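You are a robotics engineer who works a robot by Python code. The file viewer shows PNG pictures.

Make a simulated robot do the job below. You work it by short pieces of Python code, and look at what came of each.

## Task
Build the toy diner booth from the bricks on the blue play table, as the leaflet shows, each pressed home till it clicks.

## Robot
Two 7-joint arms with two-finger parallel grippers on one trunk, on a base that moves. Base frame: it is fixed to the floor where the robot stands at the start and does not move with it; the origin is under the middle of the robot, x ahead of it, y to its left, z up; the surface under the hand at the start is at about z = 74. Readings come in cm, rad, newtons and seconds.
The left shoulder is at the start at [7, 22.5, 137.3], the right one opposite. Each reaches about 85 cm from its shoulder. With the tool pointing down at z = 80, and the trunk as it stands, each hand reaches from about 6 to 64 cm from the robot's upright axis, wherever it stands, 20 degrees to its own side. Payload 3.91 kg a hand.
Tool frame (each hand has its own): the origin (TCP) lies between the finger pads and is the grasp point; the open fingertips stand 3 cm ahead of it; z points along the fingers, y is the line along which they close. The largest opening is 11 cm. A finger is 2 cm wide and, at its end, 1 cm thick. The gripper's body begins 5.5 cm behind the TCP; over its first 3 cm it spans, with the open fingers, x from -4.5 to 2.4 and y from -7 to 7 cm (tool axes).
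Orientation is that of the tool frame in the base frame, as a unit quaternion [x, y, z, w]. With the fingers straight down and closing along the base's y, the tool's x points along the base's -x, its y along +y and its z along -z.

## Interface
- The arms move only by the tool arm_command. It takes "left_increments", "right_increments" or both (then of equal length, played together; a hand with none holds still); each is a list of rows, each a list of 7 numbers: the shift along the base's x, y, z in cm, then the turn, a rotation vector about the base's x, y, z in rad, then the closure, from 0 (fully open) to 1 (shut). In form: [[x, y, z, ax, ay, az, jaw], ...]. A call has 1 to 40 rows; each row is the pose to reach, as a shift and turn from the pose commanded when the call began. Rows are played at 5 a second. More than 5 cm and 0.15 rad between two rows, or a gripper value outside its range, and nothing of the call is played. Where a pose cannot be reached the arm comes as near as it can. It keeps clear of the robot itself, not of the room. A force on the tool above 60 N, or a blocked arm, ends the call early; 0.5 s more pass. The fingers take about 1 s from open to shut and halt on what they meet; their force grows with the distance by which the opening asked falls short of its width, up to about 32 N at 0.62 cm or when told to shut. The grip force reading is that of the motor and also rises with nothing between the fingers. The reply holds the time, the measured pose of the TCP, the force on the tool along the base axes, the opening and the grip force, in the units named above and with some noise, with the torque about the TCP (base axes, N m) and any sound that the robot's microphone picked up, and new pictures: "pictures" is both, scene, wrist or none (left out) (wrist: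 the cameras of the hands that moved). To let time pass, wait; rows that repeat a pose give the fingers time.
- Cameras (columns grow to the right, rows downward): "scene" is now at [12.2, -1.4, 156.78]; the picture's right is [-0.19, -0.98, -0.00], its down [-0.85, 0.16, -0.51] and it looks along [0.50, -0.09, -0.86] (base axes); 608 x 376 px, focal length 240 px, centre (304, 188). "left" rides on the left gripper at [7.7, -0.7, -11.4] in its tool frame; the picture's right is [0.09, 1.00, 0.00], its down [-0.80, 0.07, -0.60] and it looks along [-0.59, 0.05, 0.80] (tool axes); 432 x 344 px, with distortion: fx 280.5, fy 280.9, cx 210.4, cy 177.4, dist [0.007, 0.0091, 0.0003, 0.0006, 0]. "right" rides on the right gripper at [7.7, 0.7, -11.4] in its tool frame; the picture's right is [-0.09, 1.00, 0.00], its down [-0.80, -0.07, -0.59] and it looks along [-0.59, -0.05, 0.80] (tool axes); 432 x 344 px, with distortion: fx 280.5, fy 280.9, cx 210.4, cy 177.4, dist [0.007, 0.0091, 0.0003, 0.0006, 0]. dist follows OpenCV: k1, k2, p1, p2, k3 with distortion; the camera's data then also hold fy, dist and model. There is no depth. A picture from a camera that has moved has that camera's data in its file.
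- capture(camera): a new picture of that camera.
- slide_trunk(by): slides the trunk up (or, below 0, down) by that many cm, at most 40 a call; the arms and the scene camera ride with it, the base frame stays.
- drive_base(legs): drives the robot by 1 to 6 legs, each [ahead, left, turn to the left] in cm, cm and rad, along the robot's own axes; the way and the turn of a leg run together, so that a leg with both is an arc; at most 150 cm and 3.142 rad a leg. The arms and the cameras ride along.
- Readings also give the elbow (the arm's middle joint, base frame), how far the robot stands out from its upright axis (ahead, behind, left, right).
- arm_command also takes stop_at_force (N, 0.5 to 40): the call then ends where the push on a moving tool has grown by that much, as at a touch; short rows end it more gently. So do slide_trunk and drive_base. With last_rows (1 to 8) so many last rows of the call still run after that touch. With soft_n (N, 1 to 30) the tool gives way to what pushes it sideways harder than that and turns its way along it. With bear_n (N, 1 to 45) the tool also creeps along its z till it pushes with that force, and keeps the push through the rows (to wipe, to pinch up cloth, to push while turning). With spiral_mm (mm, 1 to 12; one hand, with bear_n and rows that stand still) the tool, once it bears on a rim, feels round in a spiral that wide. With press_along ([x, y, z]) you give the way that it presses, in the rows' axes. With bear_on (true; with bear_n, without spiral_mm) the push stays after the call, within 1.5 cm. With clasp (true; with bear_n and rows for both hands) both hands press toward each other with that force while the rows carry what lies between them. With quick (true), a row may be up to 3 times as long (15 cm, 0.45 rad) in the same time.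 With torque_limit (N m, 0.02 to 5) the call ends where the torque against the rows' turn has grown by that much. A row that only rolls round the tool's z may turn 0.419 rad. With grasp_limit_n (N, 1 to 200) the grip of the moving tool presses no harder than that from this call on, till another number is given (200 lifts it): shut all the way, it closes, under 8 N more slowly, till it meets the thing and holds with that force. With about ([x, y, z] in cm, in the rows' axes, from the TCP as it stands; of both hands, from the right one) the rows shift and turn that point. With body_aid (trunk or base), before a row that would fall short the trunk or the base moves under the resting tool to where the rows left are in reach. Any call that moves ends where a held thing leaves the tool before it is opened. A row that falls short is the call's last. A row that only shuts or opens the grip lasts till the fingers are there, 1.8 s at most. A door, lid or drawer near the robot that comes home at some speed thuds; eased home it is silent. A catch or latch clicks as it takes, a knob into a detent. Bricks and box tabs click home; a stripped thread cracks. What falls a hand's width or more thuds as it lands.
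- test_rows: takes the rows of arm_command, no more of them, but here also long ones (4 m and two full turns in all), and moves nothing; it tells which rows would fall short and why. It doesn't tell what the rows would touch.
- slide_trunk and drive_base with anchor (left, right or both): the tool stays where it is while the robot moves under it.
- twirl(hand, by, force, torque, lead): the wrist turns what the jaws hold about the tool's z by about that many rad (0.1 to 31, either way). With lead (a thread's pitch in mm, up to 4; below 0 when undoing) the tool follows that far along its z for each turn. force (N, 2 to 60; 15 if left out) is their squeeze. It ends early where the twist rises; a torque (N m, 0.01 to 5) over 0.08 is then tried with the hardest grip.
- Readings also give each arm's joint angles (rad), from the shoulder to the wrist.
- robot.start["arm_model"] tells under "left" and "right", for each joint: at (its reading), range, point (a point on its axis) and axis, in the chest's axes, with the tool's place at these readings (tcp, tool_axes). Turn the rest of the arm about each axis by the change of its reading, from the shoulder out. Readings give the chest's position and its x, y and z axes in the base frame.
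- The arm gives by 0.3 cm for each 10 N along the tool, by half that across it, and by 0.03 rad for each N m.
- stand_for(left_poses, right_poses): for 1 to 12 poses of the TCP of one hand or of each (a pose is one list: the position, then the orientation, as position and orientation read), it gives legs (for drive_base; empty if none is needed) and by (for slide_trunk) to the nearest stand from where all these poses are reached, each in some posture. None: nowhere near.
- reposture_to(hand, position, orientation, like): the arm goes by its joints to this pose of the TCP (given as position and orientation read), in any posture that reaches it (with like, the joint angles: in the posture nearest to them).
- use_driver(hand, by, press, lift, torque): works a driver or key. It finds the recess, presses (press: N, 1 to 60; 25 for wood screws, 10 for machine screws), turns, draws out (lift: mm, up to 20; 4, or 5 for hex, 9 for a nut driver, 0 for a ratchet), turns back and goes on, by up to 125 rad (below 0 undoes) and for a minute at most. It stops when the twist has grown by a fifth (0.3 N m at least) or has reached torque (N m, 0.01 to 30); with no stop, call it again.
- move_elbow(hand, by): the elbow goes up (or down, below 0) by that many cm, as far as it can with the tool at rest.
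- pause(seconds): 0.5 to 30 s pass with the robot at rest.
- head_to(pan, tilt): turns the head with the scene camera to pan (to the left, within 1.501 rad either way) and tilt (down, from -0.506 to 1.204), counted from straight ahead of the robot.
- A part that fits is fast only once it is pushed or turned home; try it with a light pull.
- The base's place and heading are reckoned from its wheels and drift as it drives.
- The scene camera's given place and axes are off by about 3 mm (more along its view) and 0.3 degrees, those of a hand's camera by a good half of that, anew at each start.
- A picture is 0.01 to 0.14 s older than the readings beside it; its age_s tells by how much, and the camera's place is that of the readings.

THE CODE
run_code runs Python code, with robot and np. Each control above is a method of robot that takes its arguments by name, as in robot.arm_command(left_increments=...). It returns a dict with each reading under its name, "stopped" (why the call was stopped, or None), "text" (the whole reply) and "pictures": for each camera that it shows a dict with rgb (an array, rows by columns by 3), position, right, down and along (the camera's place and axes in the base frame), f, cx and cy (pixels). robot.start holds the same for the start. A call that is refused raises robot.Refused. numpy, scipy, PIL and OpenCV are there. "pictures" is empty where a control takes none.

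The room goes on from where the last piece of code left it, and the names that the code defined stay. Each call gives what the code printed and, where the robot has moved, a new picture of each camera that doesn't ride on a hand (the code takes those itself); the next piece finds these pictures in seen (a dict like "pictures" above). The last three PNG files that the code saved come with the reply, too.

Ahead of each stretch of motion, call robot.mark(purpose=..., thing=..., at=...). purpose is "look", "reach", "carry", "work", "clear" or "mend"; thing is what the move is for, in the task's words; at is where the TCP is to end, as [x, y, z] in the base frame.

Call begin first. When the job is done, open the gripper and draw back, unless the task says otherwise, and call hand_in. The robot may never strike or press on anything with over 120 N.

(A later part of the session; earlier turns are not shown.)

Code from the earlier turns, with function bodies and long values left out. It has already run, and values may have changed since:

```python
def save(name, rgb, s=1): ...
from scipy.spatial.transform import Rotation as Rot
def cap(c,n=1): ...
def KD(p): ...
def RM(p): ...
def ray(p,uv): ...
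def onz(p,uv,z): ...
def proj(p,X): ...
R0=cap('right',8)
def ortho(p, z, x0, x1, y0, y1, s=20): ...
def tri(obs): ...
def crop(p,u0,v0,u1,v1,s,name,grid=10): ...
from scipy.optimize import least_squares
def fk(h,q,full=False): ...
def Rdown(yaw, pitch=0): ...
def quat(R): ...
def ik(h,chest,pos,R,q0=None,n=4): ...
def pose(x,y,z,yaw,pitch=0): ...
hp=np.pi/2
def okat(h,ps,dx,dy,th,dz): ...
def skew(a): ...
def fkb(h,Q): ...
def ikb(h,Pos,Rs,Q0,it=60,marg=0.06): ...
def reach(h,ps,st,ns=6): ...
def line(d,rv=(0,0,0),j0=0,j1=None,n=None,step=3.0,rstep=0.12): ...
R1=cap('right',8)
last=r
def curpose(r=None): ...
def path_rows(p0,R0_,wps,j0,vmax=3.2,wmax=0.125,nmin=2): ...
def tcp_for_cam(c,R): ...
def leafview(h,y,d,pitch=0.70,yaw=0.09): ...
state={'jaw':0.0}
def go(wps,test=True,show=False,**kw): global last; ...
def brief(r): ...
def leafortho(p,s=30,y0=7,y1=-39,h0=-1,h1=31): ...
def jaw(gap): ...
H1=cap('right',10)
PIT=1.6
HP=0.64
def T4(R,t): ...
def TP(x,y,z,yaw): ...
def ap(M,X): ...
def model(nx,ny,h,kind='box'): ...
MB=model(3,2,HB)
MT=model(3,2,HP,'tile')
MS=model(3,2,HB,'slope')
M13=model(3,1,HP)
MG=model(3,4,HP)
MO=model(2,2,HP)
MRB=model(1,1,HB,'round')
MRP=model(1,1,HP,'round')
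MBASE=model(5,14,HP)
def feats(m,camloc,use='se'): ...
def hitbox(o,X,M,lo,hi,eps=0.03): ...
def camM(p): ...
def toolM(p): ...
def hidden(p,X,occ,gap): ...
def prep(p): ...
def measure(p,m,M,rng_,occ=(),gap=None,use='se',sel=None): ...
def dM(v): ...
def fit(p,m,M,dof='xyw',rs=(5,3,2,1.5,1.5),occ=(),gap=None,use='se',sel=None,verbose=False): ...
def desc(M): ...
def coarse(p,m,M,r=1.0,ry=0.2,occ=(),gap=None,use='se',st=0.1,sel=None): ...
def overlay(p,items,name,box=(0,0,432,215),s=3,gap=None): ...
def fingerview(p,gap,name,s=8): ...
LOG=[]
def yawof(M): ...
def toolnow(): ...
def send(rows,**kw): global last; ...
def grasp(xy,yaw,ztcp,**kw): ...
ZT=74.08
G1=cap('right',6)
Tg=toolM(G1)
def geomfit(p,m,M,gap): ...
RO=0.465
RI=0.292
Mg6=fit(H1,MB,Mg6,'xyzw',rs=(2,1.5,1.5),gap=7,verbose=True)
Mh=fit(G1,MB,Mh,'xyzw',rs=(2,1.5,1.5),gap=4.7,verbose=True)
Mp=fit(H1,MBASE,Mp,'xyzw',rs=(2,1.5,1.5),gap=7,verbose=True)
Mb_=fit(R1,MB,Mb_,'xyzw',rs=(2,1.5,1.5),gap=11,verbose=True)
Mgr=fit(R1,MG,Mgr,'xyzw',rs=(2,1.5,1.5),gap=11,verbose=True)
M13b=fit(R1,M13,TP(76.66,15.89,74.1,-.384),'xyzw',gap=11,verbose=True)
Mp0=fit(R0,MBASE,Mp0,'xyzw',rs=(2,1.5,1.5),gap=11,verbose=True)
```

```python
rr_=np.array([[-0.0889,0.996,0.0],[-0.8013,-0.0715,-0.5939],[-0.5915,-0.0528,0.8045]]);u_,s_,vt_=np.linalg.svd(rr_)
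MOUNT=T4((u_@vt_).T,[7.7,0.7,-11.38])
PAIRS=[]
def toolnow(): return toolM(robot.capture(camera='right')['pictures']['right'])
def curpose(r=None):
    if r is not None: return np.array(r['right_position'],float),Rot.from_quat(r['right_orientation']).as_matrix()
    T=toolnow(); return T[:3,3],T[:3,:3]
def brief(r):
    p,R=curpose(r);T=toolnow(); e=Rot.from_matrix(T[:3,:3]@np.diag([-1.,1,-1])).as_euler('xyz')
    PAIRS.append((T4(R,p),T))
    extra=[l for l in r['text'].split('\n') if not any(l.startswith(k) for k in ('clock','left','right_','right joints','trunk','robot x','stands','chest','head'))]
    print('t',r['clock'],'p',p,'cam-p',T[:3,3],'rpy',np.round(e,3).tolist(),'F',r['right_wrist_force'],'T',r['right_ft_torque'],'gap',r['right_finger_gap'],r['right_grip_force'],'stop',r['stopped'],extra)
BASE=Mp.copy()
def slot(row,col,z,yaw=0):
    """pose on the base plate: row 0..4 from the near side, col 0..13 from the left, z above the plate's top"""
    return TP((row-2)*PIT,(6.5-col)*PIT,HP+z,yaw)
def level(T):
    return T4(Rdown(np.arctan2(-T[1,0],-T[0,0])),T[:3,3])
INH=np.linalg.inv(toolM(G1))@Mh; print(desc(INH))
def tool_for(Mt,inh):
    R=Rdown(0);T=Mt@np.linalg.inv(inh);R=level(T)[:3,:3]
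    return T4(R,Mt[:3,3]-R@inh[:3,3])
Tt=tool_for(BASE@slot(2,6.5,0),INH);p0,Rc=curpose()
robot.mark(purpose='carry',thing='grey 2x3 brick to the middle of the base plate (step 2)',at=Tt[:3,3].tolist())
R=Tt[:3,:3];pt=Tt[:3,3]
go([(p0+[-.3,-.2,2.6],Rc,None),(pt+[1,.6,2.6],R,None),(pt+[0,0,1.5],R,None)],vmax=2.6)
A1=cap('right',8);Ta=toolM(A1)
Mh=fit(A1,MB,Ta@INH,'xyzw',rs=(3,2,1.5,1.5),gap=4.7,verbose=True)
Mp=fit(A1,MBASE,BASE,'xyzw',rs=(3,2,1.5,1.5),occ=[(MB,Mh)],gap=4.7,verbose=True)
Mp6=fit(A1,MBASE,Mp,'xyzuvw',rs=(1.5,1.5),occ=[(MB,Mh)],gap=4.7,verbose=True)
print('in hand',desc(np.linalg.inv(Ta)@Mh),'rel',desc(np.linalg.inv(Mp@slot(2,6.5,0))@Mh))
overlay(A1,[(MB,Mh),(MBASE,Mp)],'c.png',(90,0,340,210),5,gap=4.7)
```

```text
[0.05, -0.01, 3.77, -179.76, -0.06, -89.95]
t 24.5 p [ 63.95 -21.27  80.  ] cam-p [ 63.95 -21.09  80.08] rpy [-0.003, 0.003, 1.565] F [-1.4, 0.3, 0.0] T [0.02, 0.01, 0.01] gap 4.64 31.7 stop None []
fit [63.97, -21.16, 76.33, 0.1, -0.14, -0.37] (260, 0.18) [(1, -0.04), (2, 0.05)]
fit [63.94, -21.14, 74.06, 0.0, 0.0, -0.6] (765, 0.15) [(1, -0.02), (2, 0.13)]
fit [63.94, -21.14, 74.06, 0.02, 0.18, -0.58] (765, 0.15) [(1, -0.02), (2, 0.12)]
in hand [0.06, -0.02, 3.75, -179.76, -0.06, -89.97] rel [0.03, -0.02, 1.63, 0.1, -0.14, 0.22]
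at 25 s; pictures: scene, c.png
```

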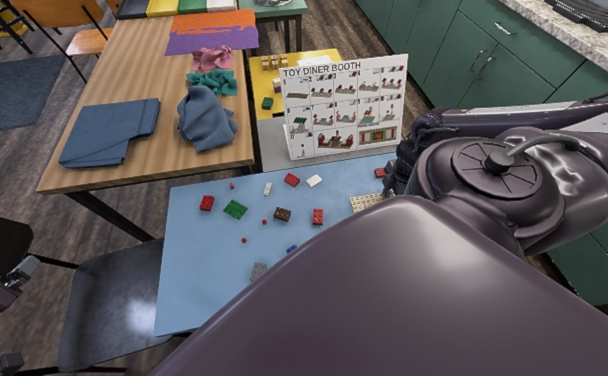

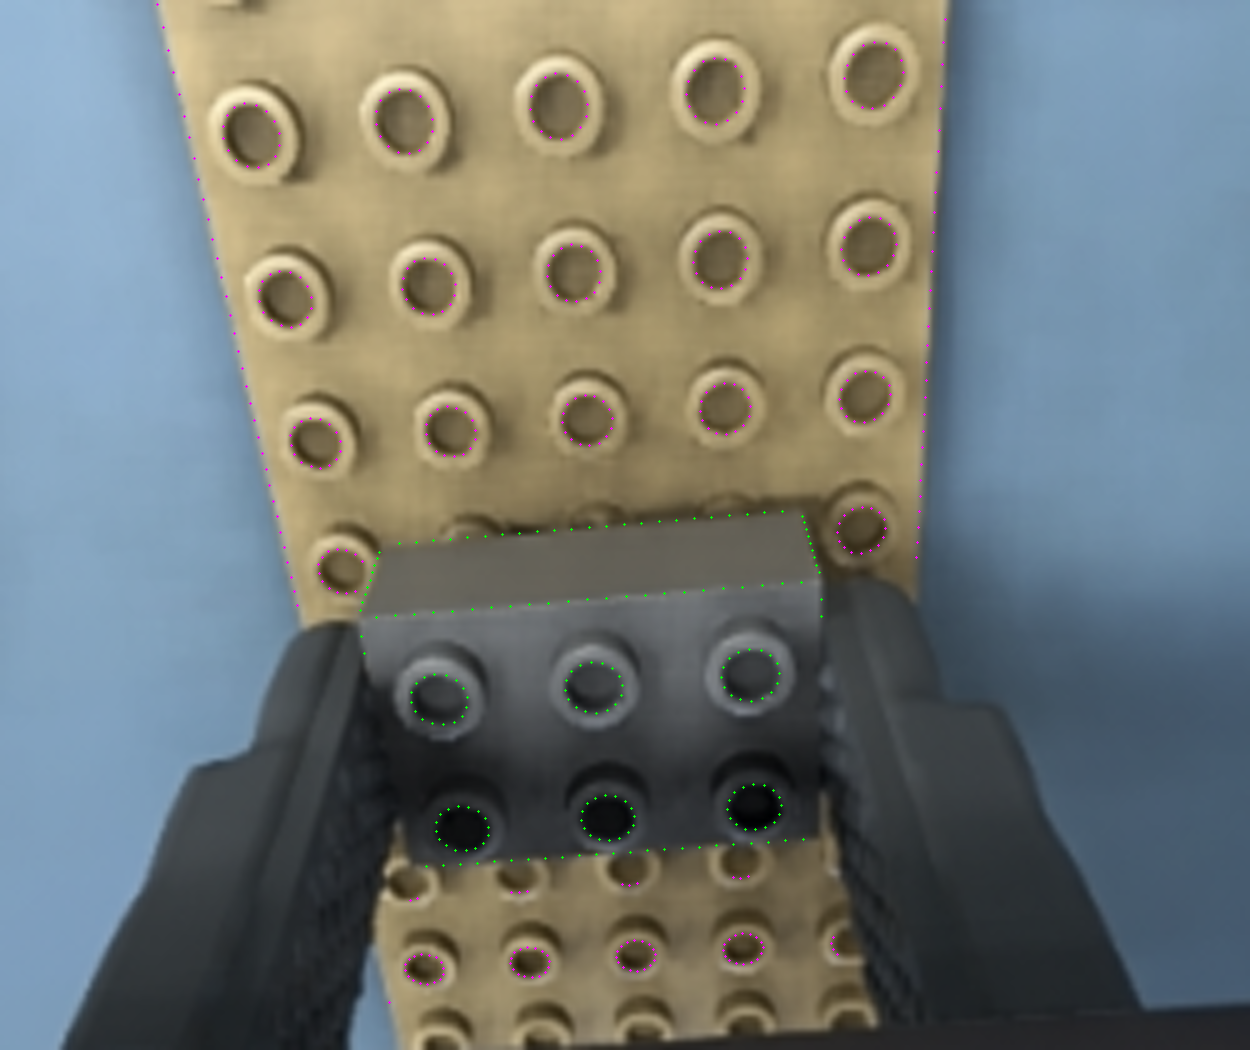

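```python
BASE=Mp.copy()
def press(dxy,dyaw,h,over=0.9,F=25,step=0.14,**kw):
    """h: height over the seated place"""
    rows=[];fast=h-0.6
    n=max(2,int(np.ceil(fast/0.4)))
    for i in range(1,n+1):
        k=min(1,i/(n-1)) if n>2 else 1
        rows.append([dxy[0]*k,dxy[1]*k,-fast*i/n,0,0,dyaw*k,state['jaw']])
    z=-fast
    while z>-h-over+1e-6:
        z=max(z-step,-h-over);rows.append([dxy[0],dxy[1],z,0,0,dyaw,state['jaw']])
    return send(rows,stop_at_force=F,**kw)
robot.mark(purpose='work',thing='press the grey 2x3 brick home (step 2)',at=(Ta[:3,3]+[0,0,-1.63]).tolist())
press((-0.03,0.04),-0.003,1.63)
def look_seated(m,inh,sl,gap,occ=(),box=(90,0,340,210),n=6):
    p=cap('right',n);T=toolM(p)
    Mh=fit(p,m,T@inh,'xyzw',rs=(4,3,2,1.5,1.5),gap=gap,verbose=True)
    Mp=fit(p,MBASE,BASE,'xyzw',rs=(3,2,1.5,1.5),occ=[(m,Mh)]+list(occ),gap=gap,verbose=True)
    print('in hand',desc(np.linalg.inv(T)@Mh),'rel',desc(np.linalg.inv(Mp@sl)@Mh))
    overlay(p,[(m,Mh),(MBASE,Mp)],'c.png',box,4,gap=gap);return p,Mh,Mp
A2,Mh,Mp=look_seated(MB,INH,slot(2,6.5,0),4.7)
```

```text
t 28.0 p [ 63.94 -20.99  78.43] cam-p [ 64.02 -21.    78.45] rpy [-0.004, 0.002, 1.564] F [0.3, -0.7, 3.2] T [-0.04, 0.04, 0.01] gap 4.64 32.0 stop stopped in row 14 (right hand): the force on the tool changed by as much as was asked; the commanded pose now lies on the row's line, as far along as the tool got ['heard: click', "stopped in row 14 (right hand): the force on the tool changed by as much as was asked; the commanded pose now lies on the row's line, as far along as the tool got"]
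fit [64.05, -21.06, 74.7, 0.12, -0.15, -0.5] (262, 0.21) [(1, -0.05), (2, 0.03)]
fit [64.04, -21.07, 74.07, 0.0, 0.0, -0.52] (672, 0.14) [(1, -0.05), (2, 0.11)]
in hand [0.05, -0.02, 3.75, -179.76, -0.06, -89.9] rel [0.01, 0.01, -0.01, 0.12, -0.15, 0.02]
at 28 s; pictures: scene, c.png
```

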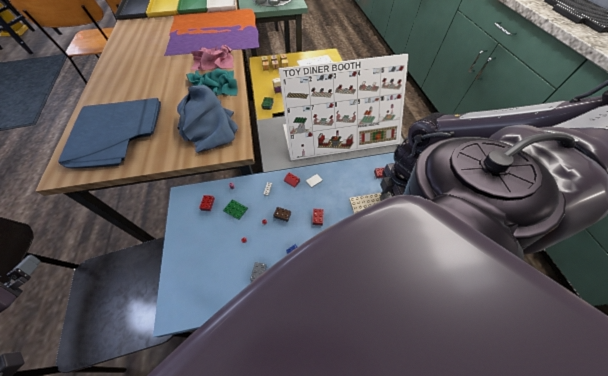

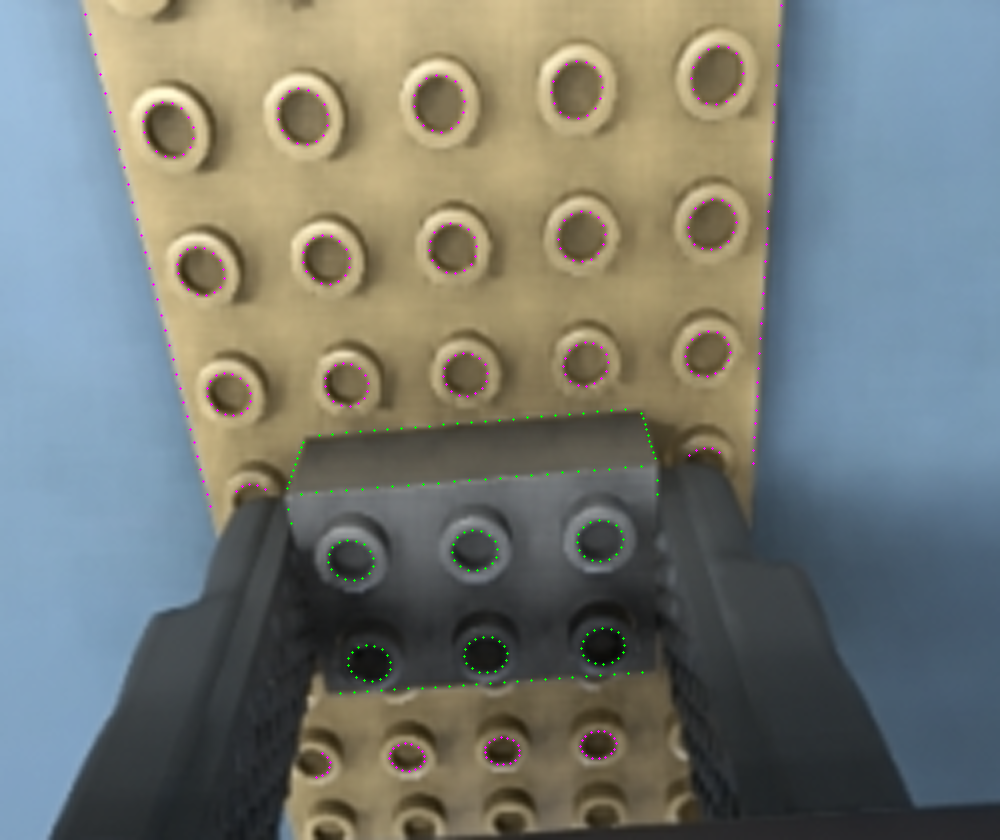

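```python
BASE=Mp.copy();BUILT=[('grey1',MB,slot(2,6.5,0))]
def built(): return [(m,BASE@s) for n,m,s in BUILT]
def release(gap,thing):
    robot.mark(purpose='clear',thing=thing,at=curpose()[0].tolist())
    return send([[0,0,0,0,0,0,jaw(gap)]])
def slerpR(Ra,Rb,k):
    ya=np.arctan2(-Ra[1,0],-Ra[0,0]);yb=np.arctan2(-Rb[1,0],-Rb[0,0])
    un=lambda y:(y+1.2)%(2*np.pi)-1.2
    return Rdown(un(ya)+(un(yb)-un(ya))*k)
def arc(pt,R,zup,ztop,zin=None,j=None,**kw):
    """straight up to zup, over at ztop, straight down from zin"""
    p0,Rc=curpose();pt=np.array(pt,float);d=pt[:2]-p0[:2];L=np.linalg.norm(d);u=d/max(L,1e-6)
    wps=[(np.r_[p0[:2]+u*min(.15,L*.05),zup],Rc,None)]
    a=min(3.0,L*.3)
    if L>3:
        wps.append((np.r_[p0[:2]+u*a,ztop],slerpR(Rc,R,a/L),None))
        wps.append((np.r_[pt[:2]-u*a,max(ztop,pt[2])],slerpR(Rc,R,1-a/L*.6),j))
    if zin is not None: wps.append((np.r_[pt[:2]-u*min(.15,L*.05),zin],R,j))
    wps.append((pt,R,j))
    return go(wps,**kw)
def find(m,x,y,yaw,r=1.0,ry=0.2,box=(110,20,320,180),occ=(),use='se'):
    p=cap('right',8);g=last['right_finger_gap']
    M=coarse(p,m,TP(x,y,ZT,yaw),r=r,ry=ry,gap=g,occ=occ,use=use)
    dof='xy' if m['kind']=='round' else 'xyw'
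    M=fit(p,m,M,dof,rs=(3,2,1.5,1.5),gap=g,occ=occ,use=use,verbose=True);q=fit.q
    fit(p,m,M,dof+'z',rs=(1.5,1.5),gap=g,occ=occ,use=use,verbose=True)
    overlay(p,[(m,M)],'a.png',box,4,gap=g);LOG.append((p,m,M,g));find.q=q;return M
ZT=74.03
release(6.6,'grey 2x3 brick, clicked home')
robot.mark(purpose='reach',thing='brown 2x3 brick (step 2)',at=[66.2,12.45,77.7])
arc((66.16,12.45,82.5),Rdown(1.051+hp),81.0,83.5,j=jaw(7))
print(last['right_joint angles'])
M=find(MB,66.16,12.45,1.051)
```

```text
t 28.8 p [ 63.74 -21.07  78.17] cam-p [ 63.83 -21.16  78.31] rpy [-0.002, 0.005, 1.565] F [-0.1, 0.4, -1.3] T [0.0, 0.03, 0.01] gap 6.64 0.1 stop None []
t 32.2 p [66.21 12.56 82.57] cam-p [66.22 12.63 82.67] rpy [0.005, -0.008, 2.617] F [-0.6, 0.3, -0.3] T [0.01, -0.02, -0.02] gap 7.04 0.0 stop None []
[1.471, 1.002, -1.951, 1.962, -1.157, -0.216, 0.485]
fit [66.31, 12.41, 74.03, 0.0, 0.0, 60.16] (301, 0.19) [(1, 0.01), (2, 0.09)]
fit [66.31, 12.41, 74.03, 0.0, 0.0, 60.16] (301, 0.2) [(1, 0.01), (2, 0.09)]
at 32 s; pictures: scene, a.png
```

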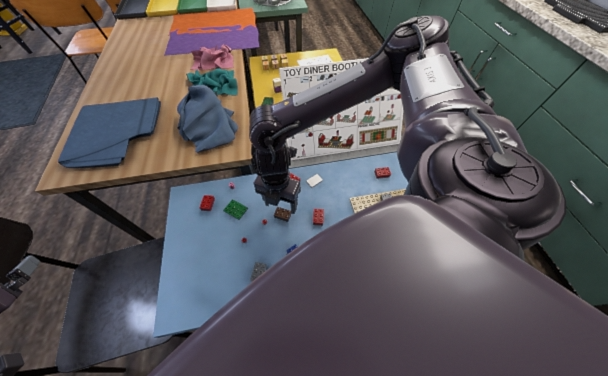

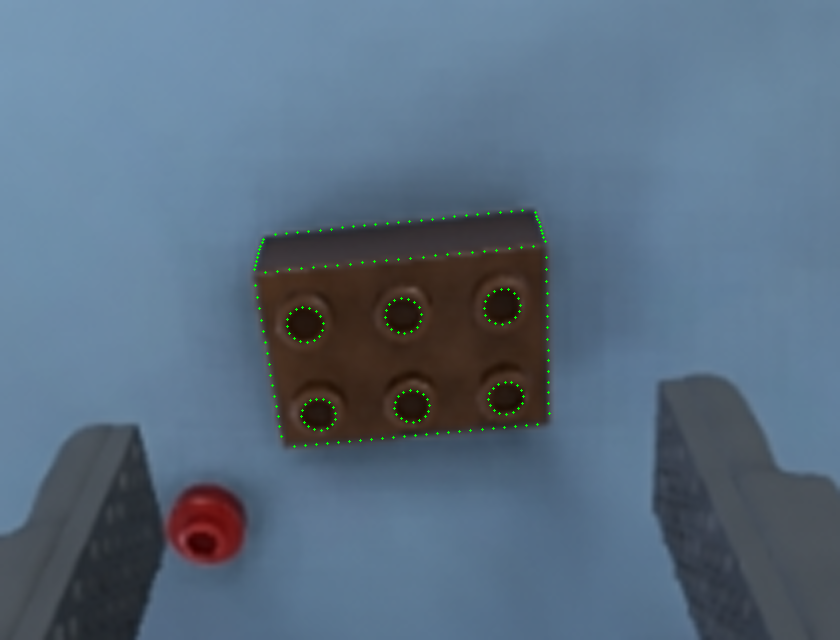

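```python
def pick(m,M,dz,tyaw=None,check=True,**kw):
    """dz: TCP over the part's underside"""
    global INH
    if tyaw is None: tyaw=yawof(M)+hp
    r=grasp(M[:2,3],tyaw,ZT+dz,**kw)
    if r is None: raise RuntimeError('not moved')
    p=cap('right',6);T=toolM(p);g=r['right_finger_gap']
    Mh=fit(p,m,M,'xy' if m['kind']=='round' else 'xyw',rs=(4,3,2,1.5,1.5),gap=g,verbose=True)
    INH=np.linalg.inv(T)@Mh;print('in hand',desc(INH));pick.p=p;pick.M=Mh
    return g
def carry(sl,ztop,thing,h=1.5,zin=None,zup=None):
    Tt=tool_for(BASE@sl,INH);pt=Tt[:3,3];p0,_=curpose()
    robot.mark(purpose='carry',thing=thing,at=pt.tolist())
    r=arc(pt+[0,0,h],Tt[:3,:3],zup or p0[2]+2.6,ztop,zin=zin)
    if r is None: raise RuntimeError('not moved')
def aim(m,sl,box=(90,0,340,210),name='b.png',n=8,dof=None):
    global BASE,INH
    p=cap('right',n);T=toolM(p);g=last['right_finger_gap']
    Mh=fit(p,m,T@INH,dof or ('xyz' if m['kind']=='round' else 'xyzw'),rs=(3,2,1.5,1.5),gap=g,verbose=True)
    occ=[(m,Mh)]+built()
    Mp=fit(p,MBASE,BASE,'xyzw',rs=(5,3,2,1.5,1.5),occ=occ,gap=g,verbose=True)
    print('plate moved',desc(np.linalg.inv(BASE)@Mp));BASE=Mp
    INH=np.linalg.inv(T)@Mh;Mt=Mp@sl
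    print('in hand',desc(INH),'rel',desc(np.linalg.inv(Mt)@Mh))
    overlay(p,[(m,Mh),(MBASE,Mp)]+built(),name,box,4,gap=g);aim.p=p;aim.Mh=Mh
    dy=(yawof(Mt)-yawof(Mh)+np.pi)%(2*np.pi)-np.pi
    return (Mt[:2,3]-Mh[:2,3]),(0 if m['kind']=='round' else dy),Mh[2,3]-Mt[2,3]
g=pick(MB,M,3.7)
assert 4.4<g<4.9
SL=slot(2,12.5,0)
carry(SL,82.6,'brown 2x3 brick to the right end of the base plate (step 2)')
c=aim(MB,SL);print(c)
```

```text
t 35.6 p [66.27 12.46 77.56] cam-p [66.17 12.29 77.57] rpy [-0.006, 0.001, 2.626] F [0.8, 0.9, 2.3] T [0.02, -0.07, 0.01] gap 4.66 32.0 stop None []
fit [66.28, 12.26, 74.03, 0.0, 0.0, 60.24] (256, 0.31) [(1, -0.0), (2, 0.07)]
in hand [0.11, -0.01, 3.54, -179.93, -0.37, -89.79]
t 39.5 p [ 63.95 -30.69  79.72] cam-p [ 64.2 -30.6  79.8] rpy [0.004, 0.008, 1.566] F [1.1, -0.5, 0.1] T [-0.01, 0.04, -0.04] gap 4.66 32.5 stop None []
fit [64.19, -30.69, 76.17, -0.41, 0.59, -0.3] (248, 0.23) [(1, -0.06), (2, 0.03)]
fit [64.1, -21.05, 74.09, 0.0, 0.0, -0.54] (303, 0.16) [(1, 0.06), (2, -0.01)]
plate moved [0.06, 0.03, 0.02, 0.0, 0.0, -0.02]
in hand [0.06, -0.01, 3.63, -179.92, -0.37, -89.96] rel [0.18, -0.04, 1.44, -0.41, 0.59, 0.25]
(array([-0.18,  0.04]), np.float64(-0.004289410523694581), np.float64(1.4433969318737923))
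at 39 s; pictures: scene, b.png
```

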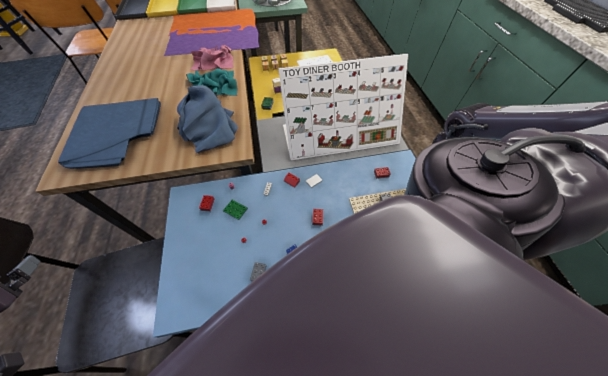

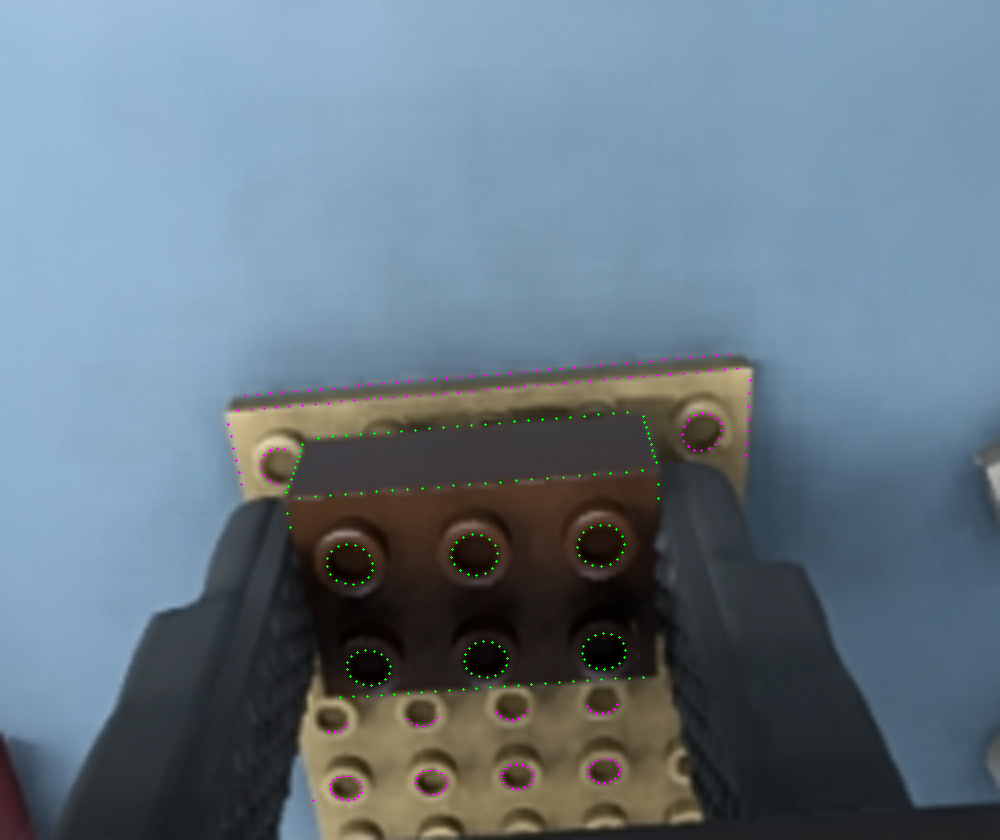

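```python
def seat(m,sl,c,thing,F=25,box=(90,0,340,210),**kw):
    global BASE
    robot.mark(purpose='work',thing=thing,at=(curpose()[0]+[c[0][0],c[0][1],-c[2]]).tolist())
    r=press(c[0],c[1],c[2],F=F,**kw)
    click='click' in r['text']
    p=cap('right',6);T=toolM(p);g=r['right_finger_gap']
    Mh=fit(p,m,T@INH,'xyz' if m['kind']=='round' else 'xyzw',rs=(4,3,2,1.5,1.5),gap=g)
    Mp=fit(p,MBASE,BASE,'xyzw',rs=(4,3,2,1.5,1.5),occ=[(m,Mh)]+built(),gap=g)
    rel=np.linalg.inv(Mp@sl)@Mh
    print('CLICK' if click else 'no click','plate moved',desc(np.linalg.inv(BASE)@Mp),'in hand',desc(np.linalg.inv(T)@Mh),'rel',desc(rel))
    BASE=Mp;seat.p=p;seat.Mh=Mh;seat.rel=rel
    ok=click and abs(rel[2,3])<0.15
    if not ok: overlay(p,[(m,Mh),(MBASE,Mp)]+built(),'c.png',box,4,gap=g)
    return ok
ok=seat(MB,SL,c,'press the brown 2x3 brick home (step 2)')
if ok:
    BUILT.append(('brownR',MB,SL))
    release(6.6,'brown 2x3 brick, clicked home')
    robot.mark(purpose='reach',thing='second brown 2x3 brick (step 2)',at=[45,12.6,77.7])
    r=arc((45,12.6,82.5),Rdown(np.radians(98)-hp),81.0,83.5,j=jaw(7))
    if r:
        print(last['right_joint angles']);M=find(MB,45,12.6,np.radians(98)-np.pi)
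```

```text
t 43.0 p [ 64.12 -30.63  78.15] cam-p [ 64.02 -30.66  78.28] rpy [-0.001, 0.003, 1.557] F [0.5, -1.4, 3.2] T [0.05, 0.05, 0.0] gap 4.66 31.5 stop stopped in row 14 (right hand): the force on the tool changed by as much as was asked; the commanded pose now lies on the row's line, as far along as the tool got ['heard: click', "stopped in row 14 (right hand): the force on the tool changed by as much as was asked; the commanded pose now lies on the row's line, as far along as the tool got"]
CLICK plate moved [0.1, -0.09, -0.06, 0.0, 0.0, -0.44] in hand [0.04, -0.01, 3.65, -179.92, -0.37, -89.97] rel [-0.0, 0.02, -0.03, -0.09, 0.3, 0.15]
t 43.9 p [ 63.89 -30.4   78.18] cam-p [ 63.88 -30.45  78.1 ] rpy [-0.002, 0.002, 1.557] F [-0.1, -0.3, 0.4] T [0.0, 0.05, -0.03] gap 6.64 0.1 stop None []
NOT MOVED: right hand would fall short: row 13, 14, 15, 16, 17, 18 (row 13: joint 3, 4 at its end (1 is at the shoulder); short by 3.6 cm and 0.105 rad; another posture of the arm reaches the last pose; with body_aid the robot looks for a place from which the rows are in reach)
at 44 s; pictures: scene
```

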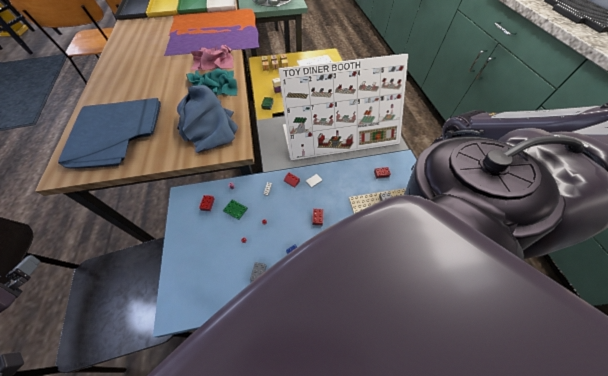

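```python
print(last['right_joint angles'],last['right_elbow'],last['chest position'])
def arc_wps(pt,R,zup,ztop,zin=None,j=None,via=None):
    p0,Rc=curpose();pt=np.array(pt,float);d=pt[:2]-p0[:2];L=np.linalg.norm(d);u=d/max(L,1e-6)
    u0=u1=u
    if via is not None:
        via=np.array(via,float);u0=via-p0[:2];u1=pt[:2]-via;L0=np.linalg.norm(u0);L=L0+np.linalg.norm(u1);u0=u0/L0;u1=u1/np.linalg.norm(u1)
    wps=[(np.r_[p0[:2]+u0*min(.15,L*.05),zup],Rc,None)]
    a=min(3.0,L*.3)
    if L>3:
        wps.append((np.r_[p0[:2]+u0*a,ztop],slerpR(Rc,R,a/L),None))
        if via is not None: wps.append((np.r_[via,ztop],slerpR(Rc,R,L0/L),None))
        wps.append((np.r_[pt[:2]-u1*a,max(ztop,pt[2])],slerpR(Rc,R,1-a/L*.6),j))
    if zin is not None: wps.append((np.r_[pt[:2]-u1*min(.15,L*.05),zin],R,j))
    wps.append((pt,R,j));return wps
def arc(pt,R,zup,ztop,zin=None,j=None,via=None,**kw): return go(arc_wps(pt,R,zup,ztop,zin,j,via),**kw)
def tw(wps):
    p0,Rc=curpose();rows=path_rows(p0,Rc,wps,state['jaw']);return robot.test_rows(right_increments=rows)['text']
for yw in (8,188):
  for via in (None,(64,5),(58,14)):
    R=Rdown(np.radians(yw))
    print(yw,via,tw(arc_wps((45,12.6,82.5),R,81,83.5,via=via)+[((45,12.6,77.7),R,None)])[:260])
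```

```text
[1.428, 2.103, -2.185, 1.731, -0.829, -0.04, 0.213] [42.96, -33.31, 123.93] [20.73, 10.68, 123.12]
8 None right hand would fall short: row 13, 15, 16, 17, 18, 19, 20 (row 13: joint 3, 4 at its end (1 is at the shoulder); short by 2.3 cm and 0.07 rad; another posture of the arm reaches the last pose; with body_aid the robot looks for a place from which the rows are
8 (64, 5) right hand would fall short: row 18, 19, 20, 21, 22, 23 (row 18: joint 5, 7 at its end (1 is at the shoulder); short by 3.1 cm and 0.07 rad; another posture of the arm reaches the last pose; with body_aid the robot looks for a place from which the rows are in 
8 (58, 14) right hand would fall short: row 18, 19, 20, 21, 22, 23 (row 18: joint 5, 7 at its end (1 is at the shoulder); short by 3.7 cm and 0.105 rad; another posture of the arm reaches the last pose; with body_aid the robot looks for a place from which the rows are in
188 None right hand would fall short: row 13 (row 13: joint 4 at its end (1 is at the shoulder); short by 1.9 cm and 0.07 rad; another posture of the arm reaches the last pose; with body_aid the robot looks for a place from which the rows are in reach)
188 (64, 5) every row is in reach
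188 (58, 14) every row is in reach
at 44 s; pictures: scene
```

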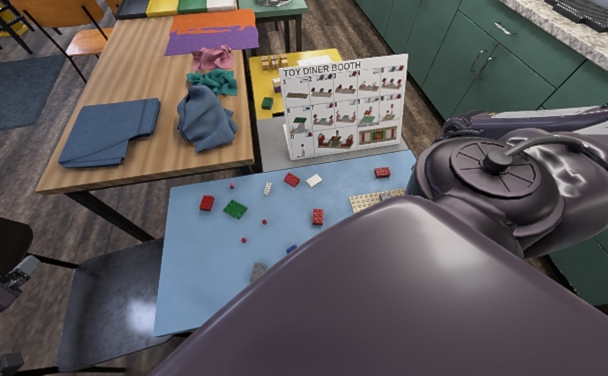

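```python
def arc(pt,R,zup,ztop,zin=None,j=None,then=(),**kw):
    p0,_=curpose();mid=(p0[:2]+np.array(pt[:2]))/2;out=mid-np.array([39.,-4]);out/=np.linalg.norm(out)
    for b in (0,3,6,9,12):
        wps=arc_wps(pt,R,zup,ztop,zin,j,None if b==0 else mid+out*b)
        tx=tw(wps+list(then))
        if tx.startswith('every'):
            if b: print('bulge',b)
            return go(wps,**kw)
    print('NOT MOVED',tx);return None
def goto_part(x,y,tyaw,thing,gap=7,zup=None,ztop=83.5,zh=82.5,zg=77.7):
    robot.mark(purpose='reach',thing=thing,at=[x,y,zg]);R=Rdown(tyaw)
    r=arc((x,y,zh),R,zup or curpose()[0][2]+2.7,ztop,j=jaw(gap),then=[((x,y,zg),R,None)])
    if r is None: raise RuntimeError('not moved')
    print(r['right_joint angles'])
goto_part(45,12.6,np.radians(188),'second brown 2x3 brick (step 2)')
M=find(MB,45,12.6,np.radians(98))
```

```text
bulge 3
t 47.8 p [45.01 12.48 82.71] cam-p [45.01 12.64 82.78] rpy [0.009, 0.002, -3.005] F [0.3, -0.3, -0.3] T [-0.06, 0.02, 0.04] gap 7.04 0.1 stop None []
[1.314, 0.621, -2.021, 2.361, -1.288, -0.569, 0.609]
fit [45.03, 12.22, 74.03, 0.0, 0.0, 103.52] (302, 0.16) [(1, 0.07), (2, -0.06)]
fit [45.03, 12.22, 74.01, 0.0, 0.0, 103.51] (302, 0.17) [(1, 0.07), (2, -0.05)]
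at 48 s; pictures: scene, a.png
```

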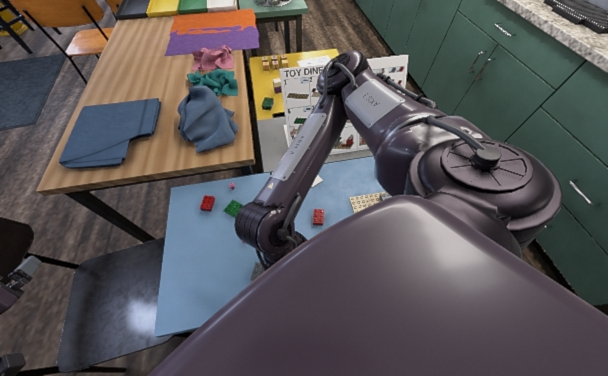

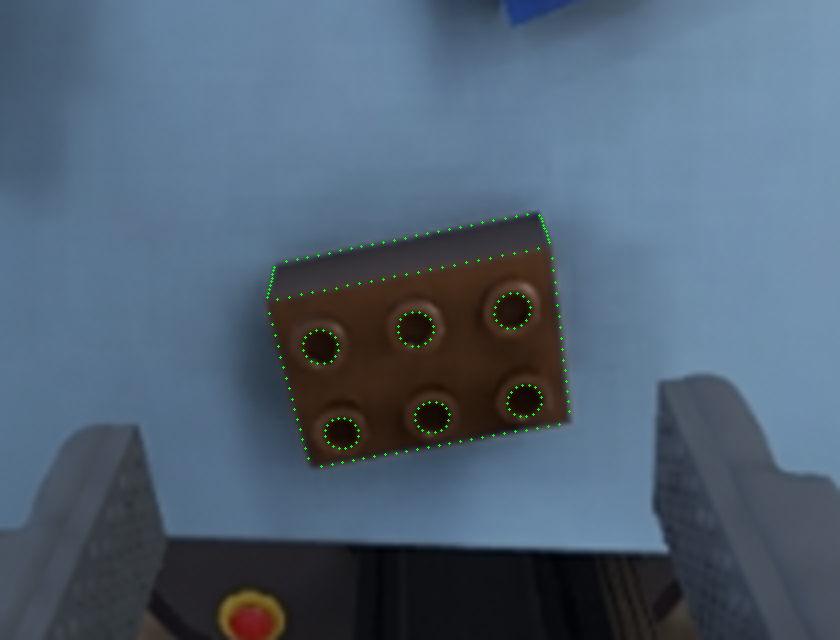

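```python
g=pick(MB,M,3.75)
assert 4.4<g<4.9
SL=slot(2,0.5,0)
carry(SL,82.3,'brown 2x3 brick to the left end of the base plate (step 2)')
c=aim(MB,SL);print(c)
```

```text
t 50.5 p [44.98 12.07 77.68] cam-p [44.9  12.24 77.67] rpy [-0.003, -0.007, -2.897] F [0.9, -0.1, 1.8] T [0.01, 0.01, 0.0] gap 4.66 32.0 stop None []
fit [45.03, 12.29, 74.03, 0.0, 0.0, 103.7] (259, 0.24) [(1, 0.01), (2, -0.13)]
in hand [0.17, -0.01, 3.64, 179.62, -0.19, -89.7]
t 55.7 p [ 64.42 -11.55  79.86] cam-p [ 64.4  -11.43  79.94] rpy [0.001, 0.003, 1.555] F [0.3, -0.4, 0.0] T [-0.01, 0.02, -0.03] gap 4.66 31.7 stop None []
fit [64.42, -11.6, 76.28, -0.54, 0.23, -1.31] (252, 0.24) [(1, -0.07), (2, 0.12)]
fit [64.22, -21.1, 74.06, 0.0, 0.0, -1.01] (593, 0.14) [(1, -0.06), (2, 0.14)]
plate moved [0.02, 0.04, 0.03, 0.0, 0.0, -0.03]
in hand [0.16, -0.02, 3.66, 179.62, -0.19, -89.59] rel [0.03, -0.1, 1.58, -0.54, 0.23, -0.3]
(array([-0.03,  0.1 ]), np.float64(0.005233449991489891), np.float64(1.5843092384109383))
at 56 s; pictures: scene, b.png
```

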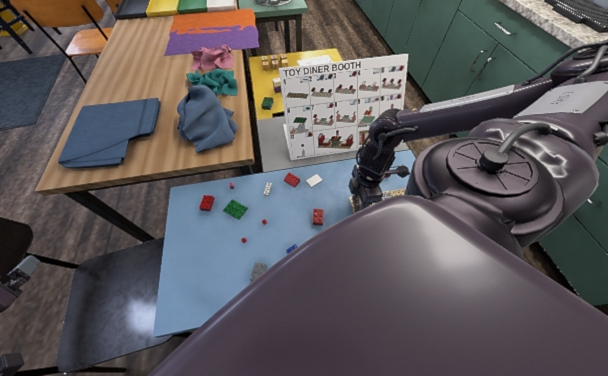

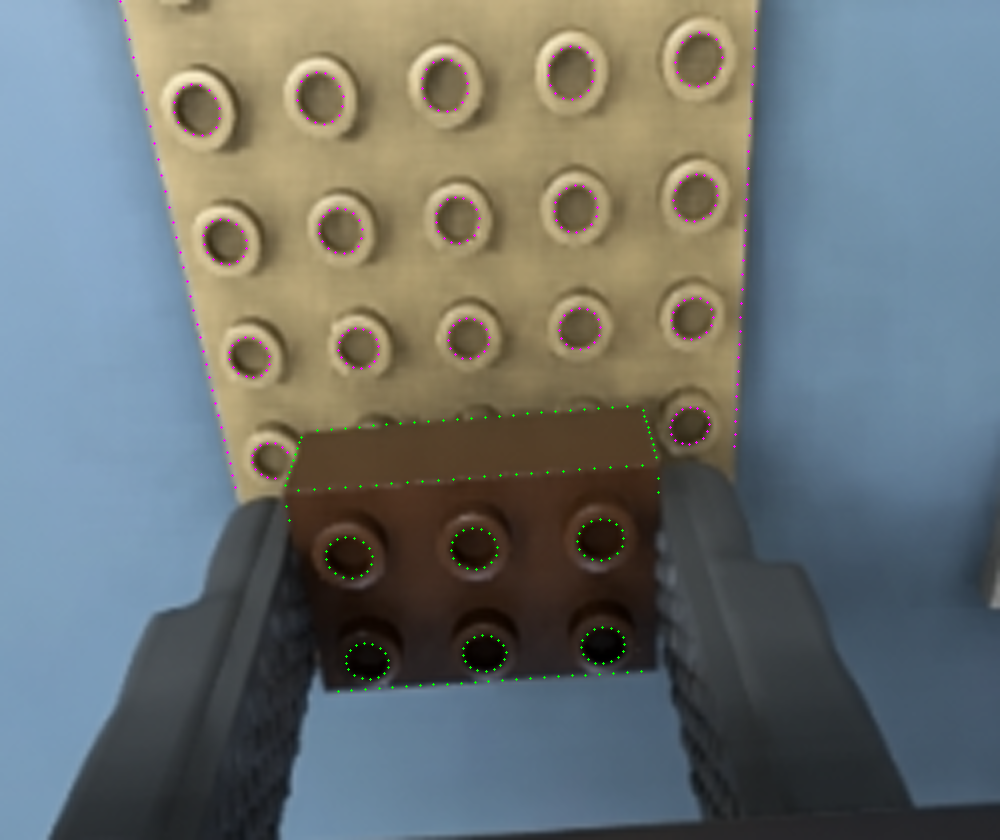

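```python
ok=seat(MB,SL,c,'press the brown 2x3 brick home (step 2)')
if ok:
    BUILT.append(('brownL',MB,SL))
    release(6.6,'brown 2x3 brick, clicked home')
    goto_part(63.2,1.7,np.radians(78),'red 2x3 brick (step 3)',ztop=82.5)
    M=find(MB,63.2,1.7,np.radians(-12))
```

```text
t 58.5 p [ 64.52 -11.36  78.6 ] cam-p [ 64.66 -11.33  78.69] rpy [-0.0, 0.004, 1.557] F [1.3, -1.0, 2.8] T [-0.01, 0.08, -0.01] gap 4.62 31.3 stop stopped in row 12 (right hand): the force on the tool changed by as much as was asked; the commanded pose now lies on the row's line, as far along as the tool got ["stopped in row 12 (right hand): the force on the tool changed by as much as was asked; the commanded pose now lies on the row's line, as far along as the tool got"]
no click plate moved [0.04, 0.03, -0.01, 0.0, 0.0, 0.09] in hand [0.15, -0.02, 3.66, 179.62, -0.19, -89.66] rel [0.26, -0.02, 0.35, -0.6, 0.19, -0.21]
at 59 s; pictures: scene, c.png
```

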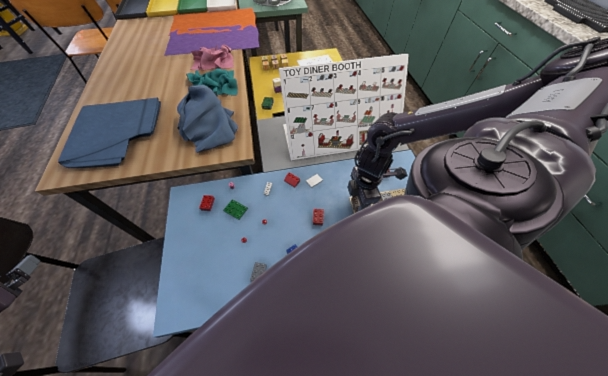

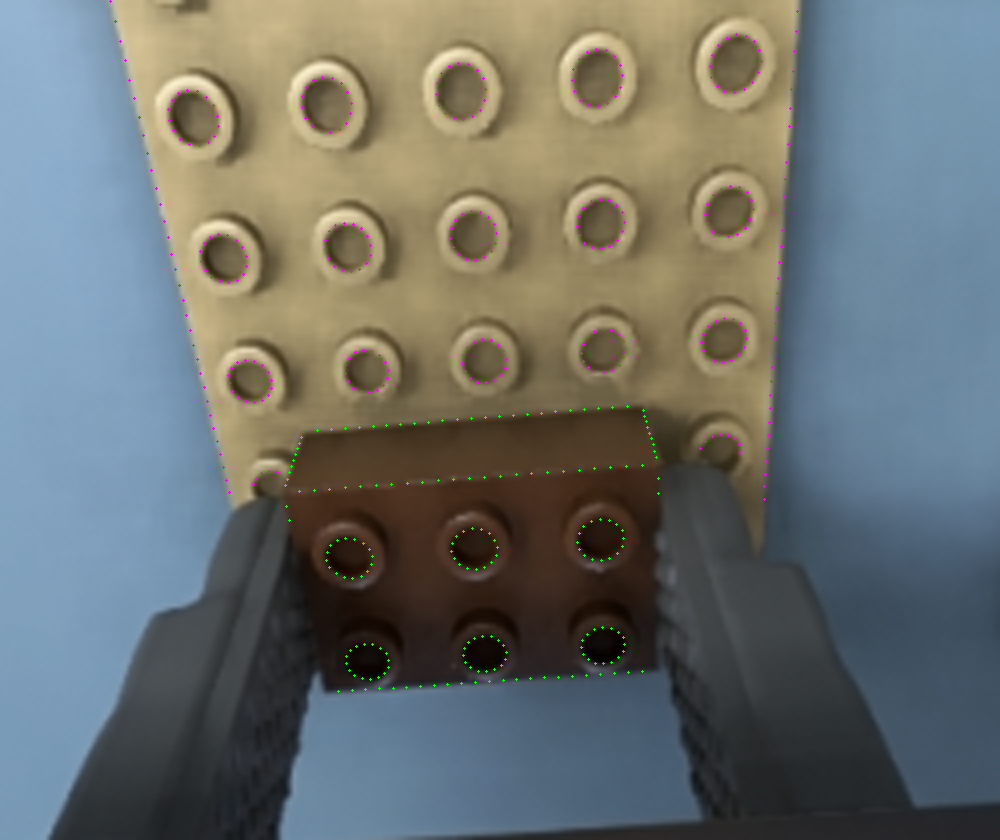

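```python
robot.mark(purpose='mend',thing='line the brown brick up with the studs again',at=(curpose()[0]+[-.2,0,.25]).tolist())
send([[0,0,0.2,0,0,0,1],[-0.12,0,0.3,0,0,0,1],[-0.12,0,0.25,0,0,0,1]])
c=aim(MB,SL);print(c)
```

```text
t 59.2 p [ 64.3  -11.33  78.74] cam-p [ 64.4  -11.35  78.99] rpy [0.001, 0.002, 1.558] F [-0.8, -0.4, 0.8] T [-0.04, -0.01, -0.04] gap 4.62 31.8 stop None []
fit [64.41, -11.51, 75.33, -0.49, 0.24, -1.08] (260, 0.3) [(1, -0.13), (2, 0.11)]
fit [64.31, -21.13, 74.18, 0.0, 0.0, -0.8] (568, 0.14) [(1, -0.04), (2, 0.13)]
plate moved [0.06, -0.06, 0.13, 0.0, 0.0, 0.13]
in hand [0.15, -0.02, 3.66, 179.62, -0.19, -89.65] rel [-0.04, 0.02, 0.51, -0.49, 0.24, -0.28]
(array([ 0.04, -0.02]), np.float64(0.004840138833888119), np.float64(0.5101578087146237))
at 59 s; pictures: scene, b.png
```

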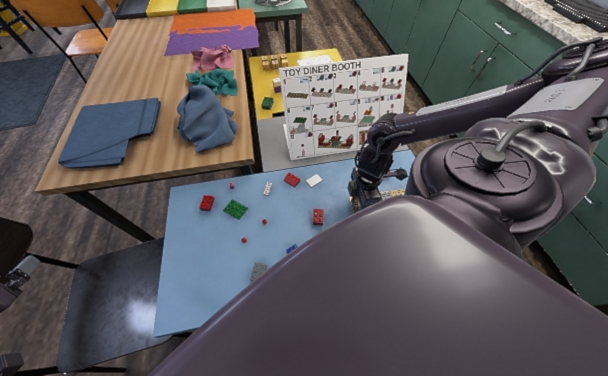

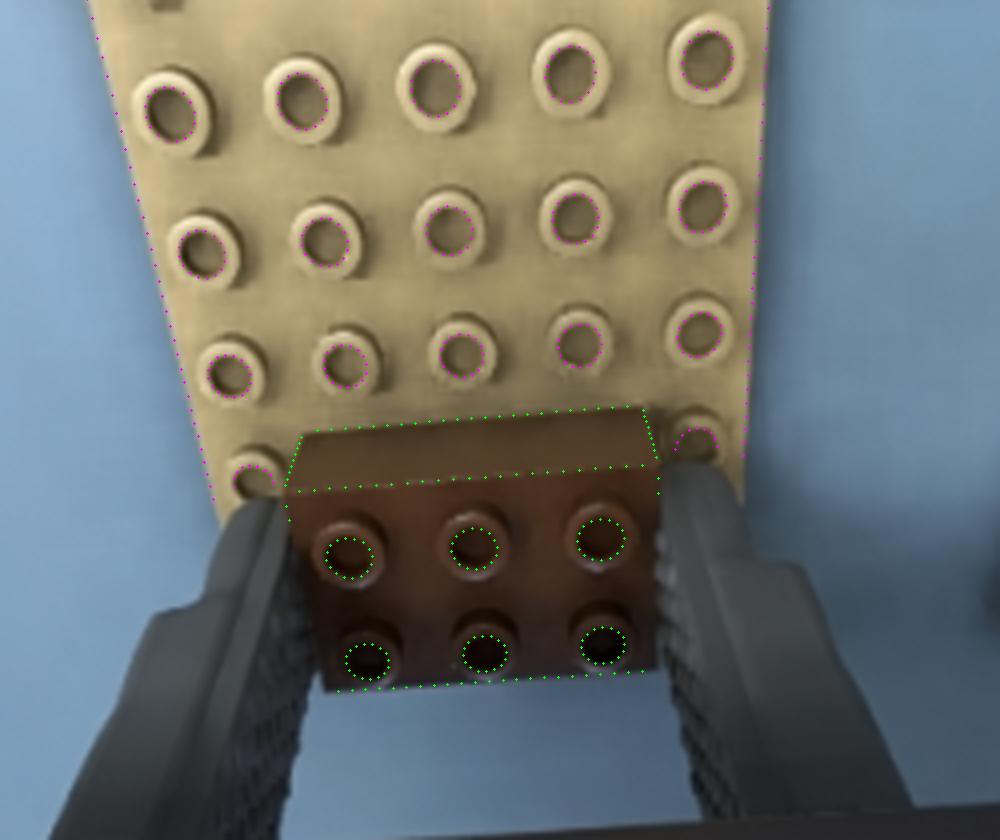

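```python
def press(dxy,dyaw,h,over=0.9,F=25,step=0.14,**kw):
    """h: height over the seated place"""
    rows=[];fast=max(0,h-0.6)
    if fast>0.05:
        n=max(2,int(np.ceil(fast/0.4)))
        for i in range(1,n+1):
            k=min(1,i/(n-1)) if n>2 else 1
            rows.append([dxy[0]*k,dxy[1]*k,-fast*i/n,0,0,dyaw*k,state['jaw']])
    else:
        fast=0.02;rows.append([dxy[0],dxy[1],-fast,0,0,dyaw,state['jaw']])
    z=-fast
    while z>-h-over+1e-6:
        z=max(z-step,-h-over);rows.append([dxy[0],dxy[1],z,0,0,dyaw,state['jaw']])
    return send(rows,stop_at_force=F,**kw)
_brief=brief
def brief(r):
    p,R=curpose(r);T=toolnow(); e=Rot.from_matrix(T[:3,:3]@np.diag([-1.,1,-1])).as_euler('xyz')
    PAIRS.append((T4(R,p),T))
    extra=[l[:90] for l in r['text'].split('\n') if not any(l.startswith(k) for k in ('clock','left','right_','right joints','trunk','robot x','stands','chest','head'))]
    print('t',r['clock'],'p',p,'cam-p',T[:3,3],'rpy',np.round(e,3).tolist(),'F',r['right_wrist_force'],'gap',r['right_finger_gap'],r['right_grip_force'],extra)
c=(np.array([0.0,-0.02]),c[1],c[2])
ok=seat(MB,SL,c,'press the brown 2x3 brick home (step 2)')
if ok:
    BUILT.append(('brownL',MB,SL))
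    release(6.6,'brown 2x3 brick, clicked home')
    goto_part(63.2,1.7,np.radians(78),'red 2x3 brick (step 3)',ztop=82.5)
    M=find(MB,63.2,1.7,np.radians(-12))
```

```text
t 61.6 p [ 64.26 -11.22  78.33] cam-p [ 64.34 -11.35  78.21] rpy [-0.003, 0.003, 1.561] F [-1.4, -2.6, 25.4] gap 4.62 32.1 ['heard: click']
CLICK plate moved [-0.1, -0.01, -0.2, 0.0, 0.0, -0.1] in hand [0.14, -0.02, 3.67, 179.62, -0.19, -89.7] rel [0.01, 0.04, -0.08, -0.53, 0.01, 0.04]
t 63.3 p [ 64.43 -11.29  78.25] cam-p [ 64.66 -11.35  78.32] rpy [0.001, 0.003, 1.564] F [-0.3, 0.5, 0.2] gap 6.65 0.0 []
t 65.3 p [62.91  1.72 81.56] cam-p [63.02  1.75 81.56] rpy [0.001, 0.003, 1.361] F [0.4, -0.1, 0.8] gap 6.93 0.0 []
[1.367, 1.396, -1.963, 2.171, -1.084, -0.353, 1.511]
fit [63.21, 1.61, 74.03, 0.0, 0.0, -15.02] (297, 0.18) [(1, -0.06), (2, 0.04)]
fit [63.22, 1.65, 73.94, 0.0, 0.0, -14.98] (297, 0.16) [(1, -0.09), (2, 0.03)]
at 65 s; pictures: scene, a.png
```

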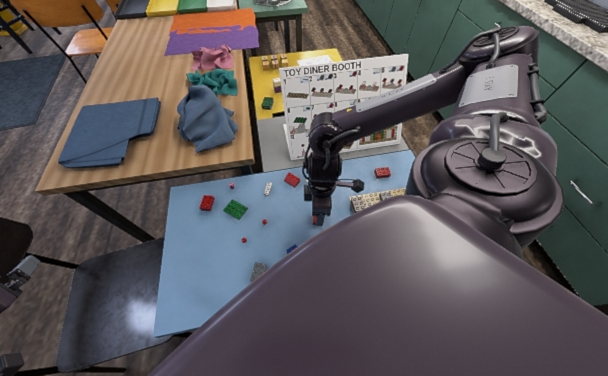

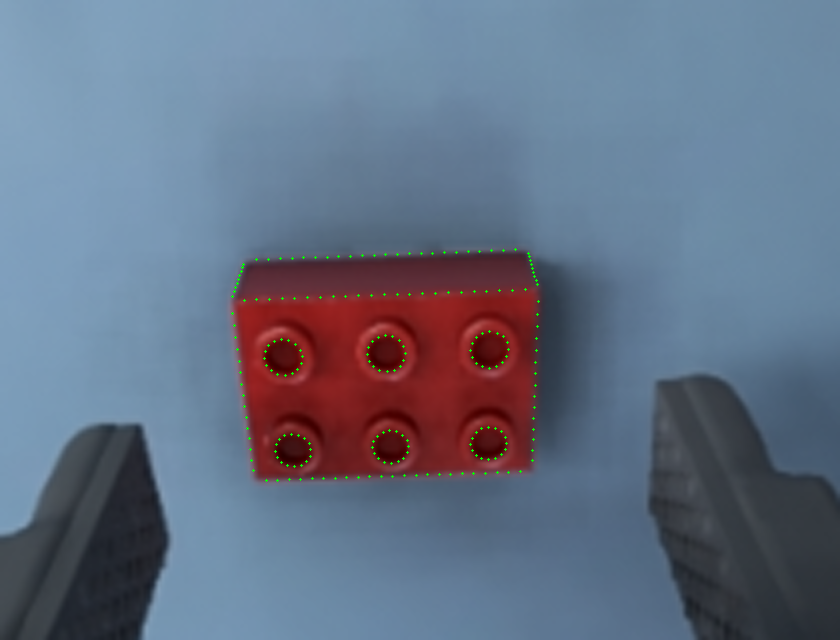

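```python
def press(dxy,dyaw,h,over=1.0,F=25,step=0.14,**kw):
    """h: height over the seated place"""
    rows=[];fast=max(0.02,h-0.58);j=state['jaw']
    n=max(1,int(np.ceil(fast/0.25)))
    for i in range(1,n+1):
        k=min(1,i/max(1,n-1));rows.append([dxy[0]*k,dxy[1]*k,-fast*i/n,0,0,dyaw*k,j])
    z=-fast
    while z>-h-over+1e-6:
        z=max(z-step,-h-over);rows.append([dxy[0],dxy[1],z,0,0,dyaw,j])
    rows+=[rows[-1][:],[dxy[0],dxy[1],-h-0.05,0,0,dyaw,j]]
    return send(rows,stop_at_force=F,**kw)
def carry(sl,ztop,thing,h=0.95,zin=None,zup=None,off=(0,0)):
    Tt=tool_for(BASE@sl,INH);pt=Tt[:3,3];p0,_=curpose()
    robot.mark(purpose='carry',thing=thing,at=pt.tolist())
    r=arc(pt+[off[0],off[1],h],Tt[:3,:3],zup or p0[2]+2.6,ztop,zin=zin or min(pt[2]+h+1.8,ztop-.3))
    if r is None: raise RuntimeError('not moved')
def nudge(c,h=0.62):
    d=np.r_[c[0],h-c[2]];j=state['jaw']
    return send([list(d*k)+[0,0,c[1]*k,j] for k in (.5,1)])
BASE[2,3]=74.05
g=pick(MB,M,3.75)
assert 4.4<g<4.9
SL=slot(2,2.5,0)
carry(SL,82.6,'red 2x3 brick to its place beside the left brown brick (step 3)',off=(0,-.45),zin=81.5)
c=aim(MB,SL);print(c)
```

```text
t 67.9 p [63.13  1.58 77.81] cam-p [63.07  1.59 77.83] rpy [0.003, -0.0, 1.313] F [0.0, 0.1, -0.9] gap 4.64 31.8 []
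fit [63.11, 1.67, 74.03, 0.0, 0.0, -15.02] (255, 0.21) [(1, -0.1), (2, 0.07)]
in hand [-0.09, -0.03, 3.8, 179.99, 0.15, -89.73]
t 70.2 p [ 64.15 -15.29  79.43] cam-p [ 64.11 -15.29  79.4 ] rpy [-0.005, 0.004, 1.557] F [0.3, -0.3, -0.8] gap 4.64 31.7 []
fit [64.16, -15.25, 75.63, -0.27, -0.44, -1.05] (257, 0.26) [(1, -0.02), (2, 0.01)]
fit [64.18, -20.98, 74.0, 0.0, 0.0, -0.8] (444, 0.16) [(1, -0.04), (2, 0.06)]
plate moved [-0.04, 0.16, -0.05, 0.0, 0.0, 0.09]
in hand [-0.06, -0.03, 3.77, 179.99, 0.15, -89.75] rel [-0.1, -0.67, 1.0, -0.27, -0.44, -0.25]
(array([0.11, 0.66]), np.float64(0.004278299462578072), np.float64(0.9972061796651843))
at 70 s; pictures: scene, b.png
```

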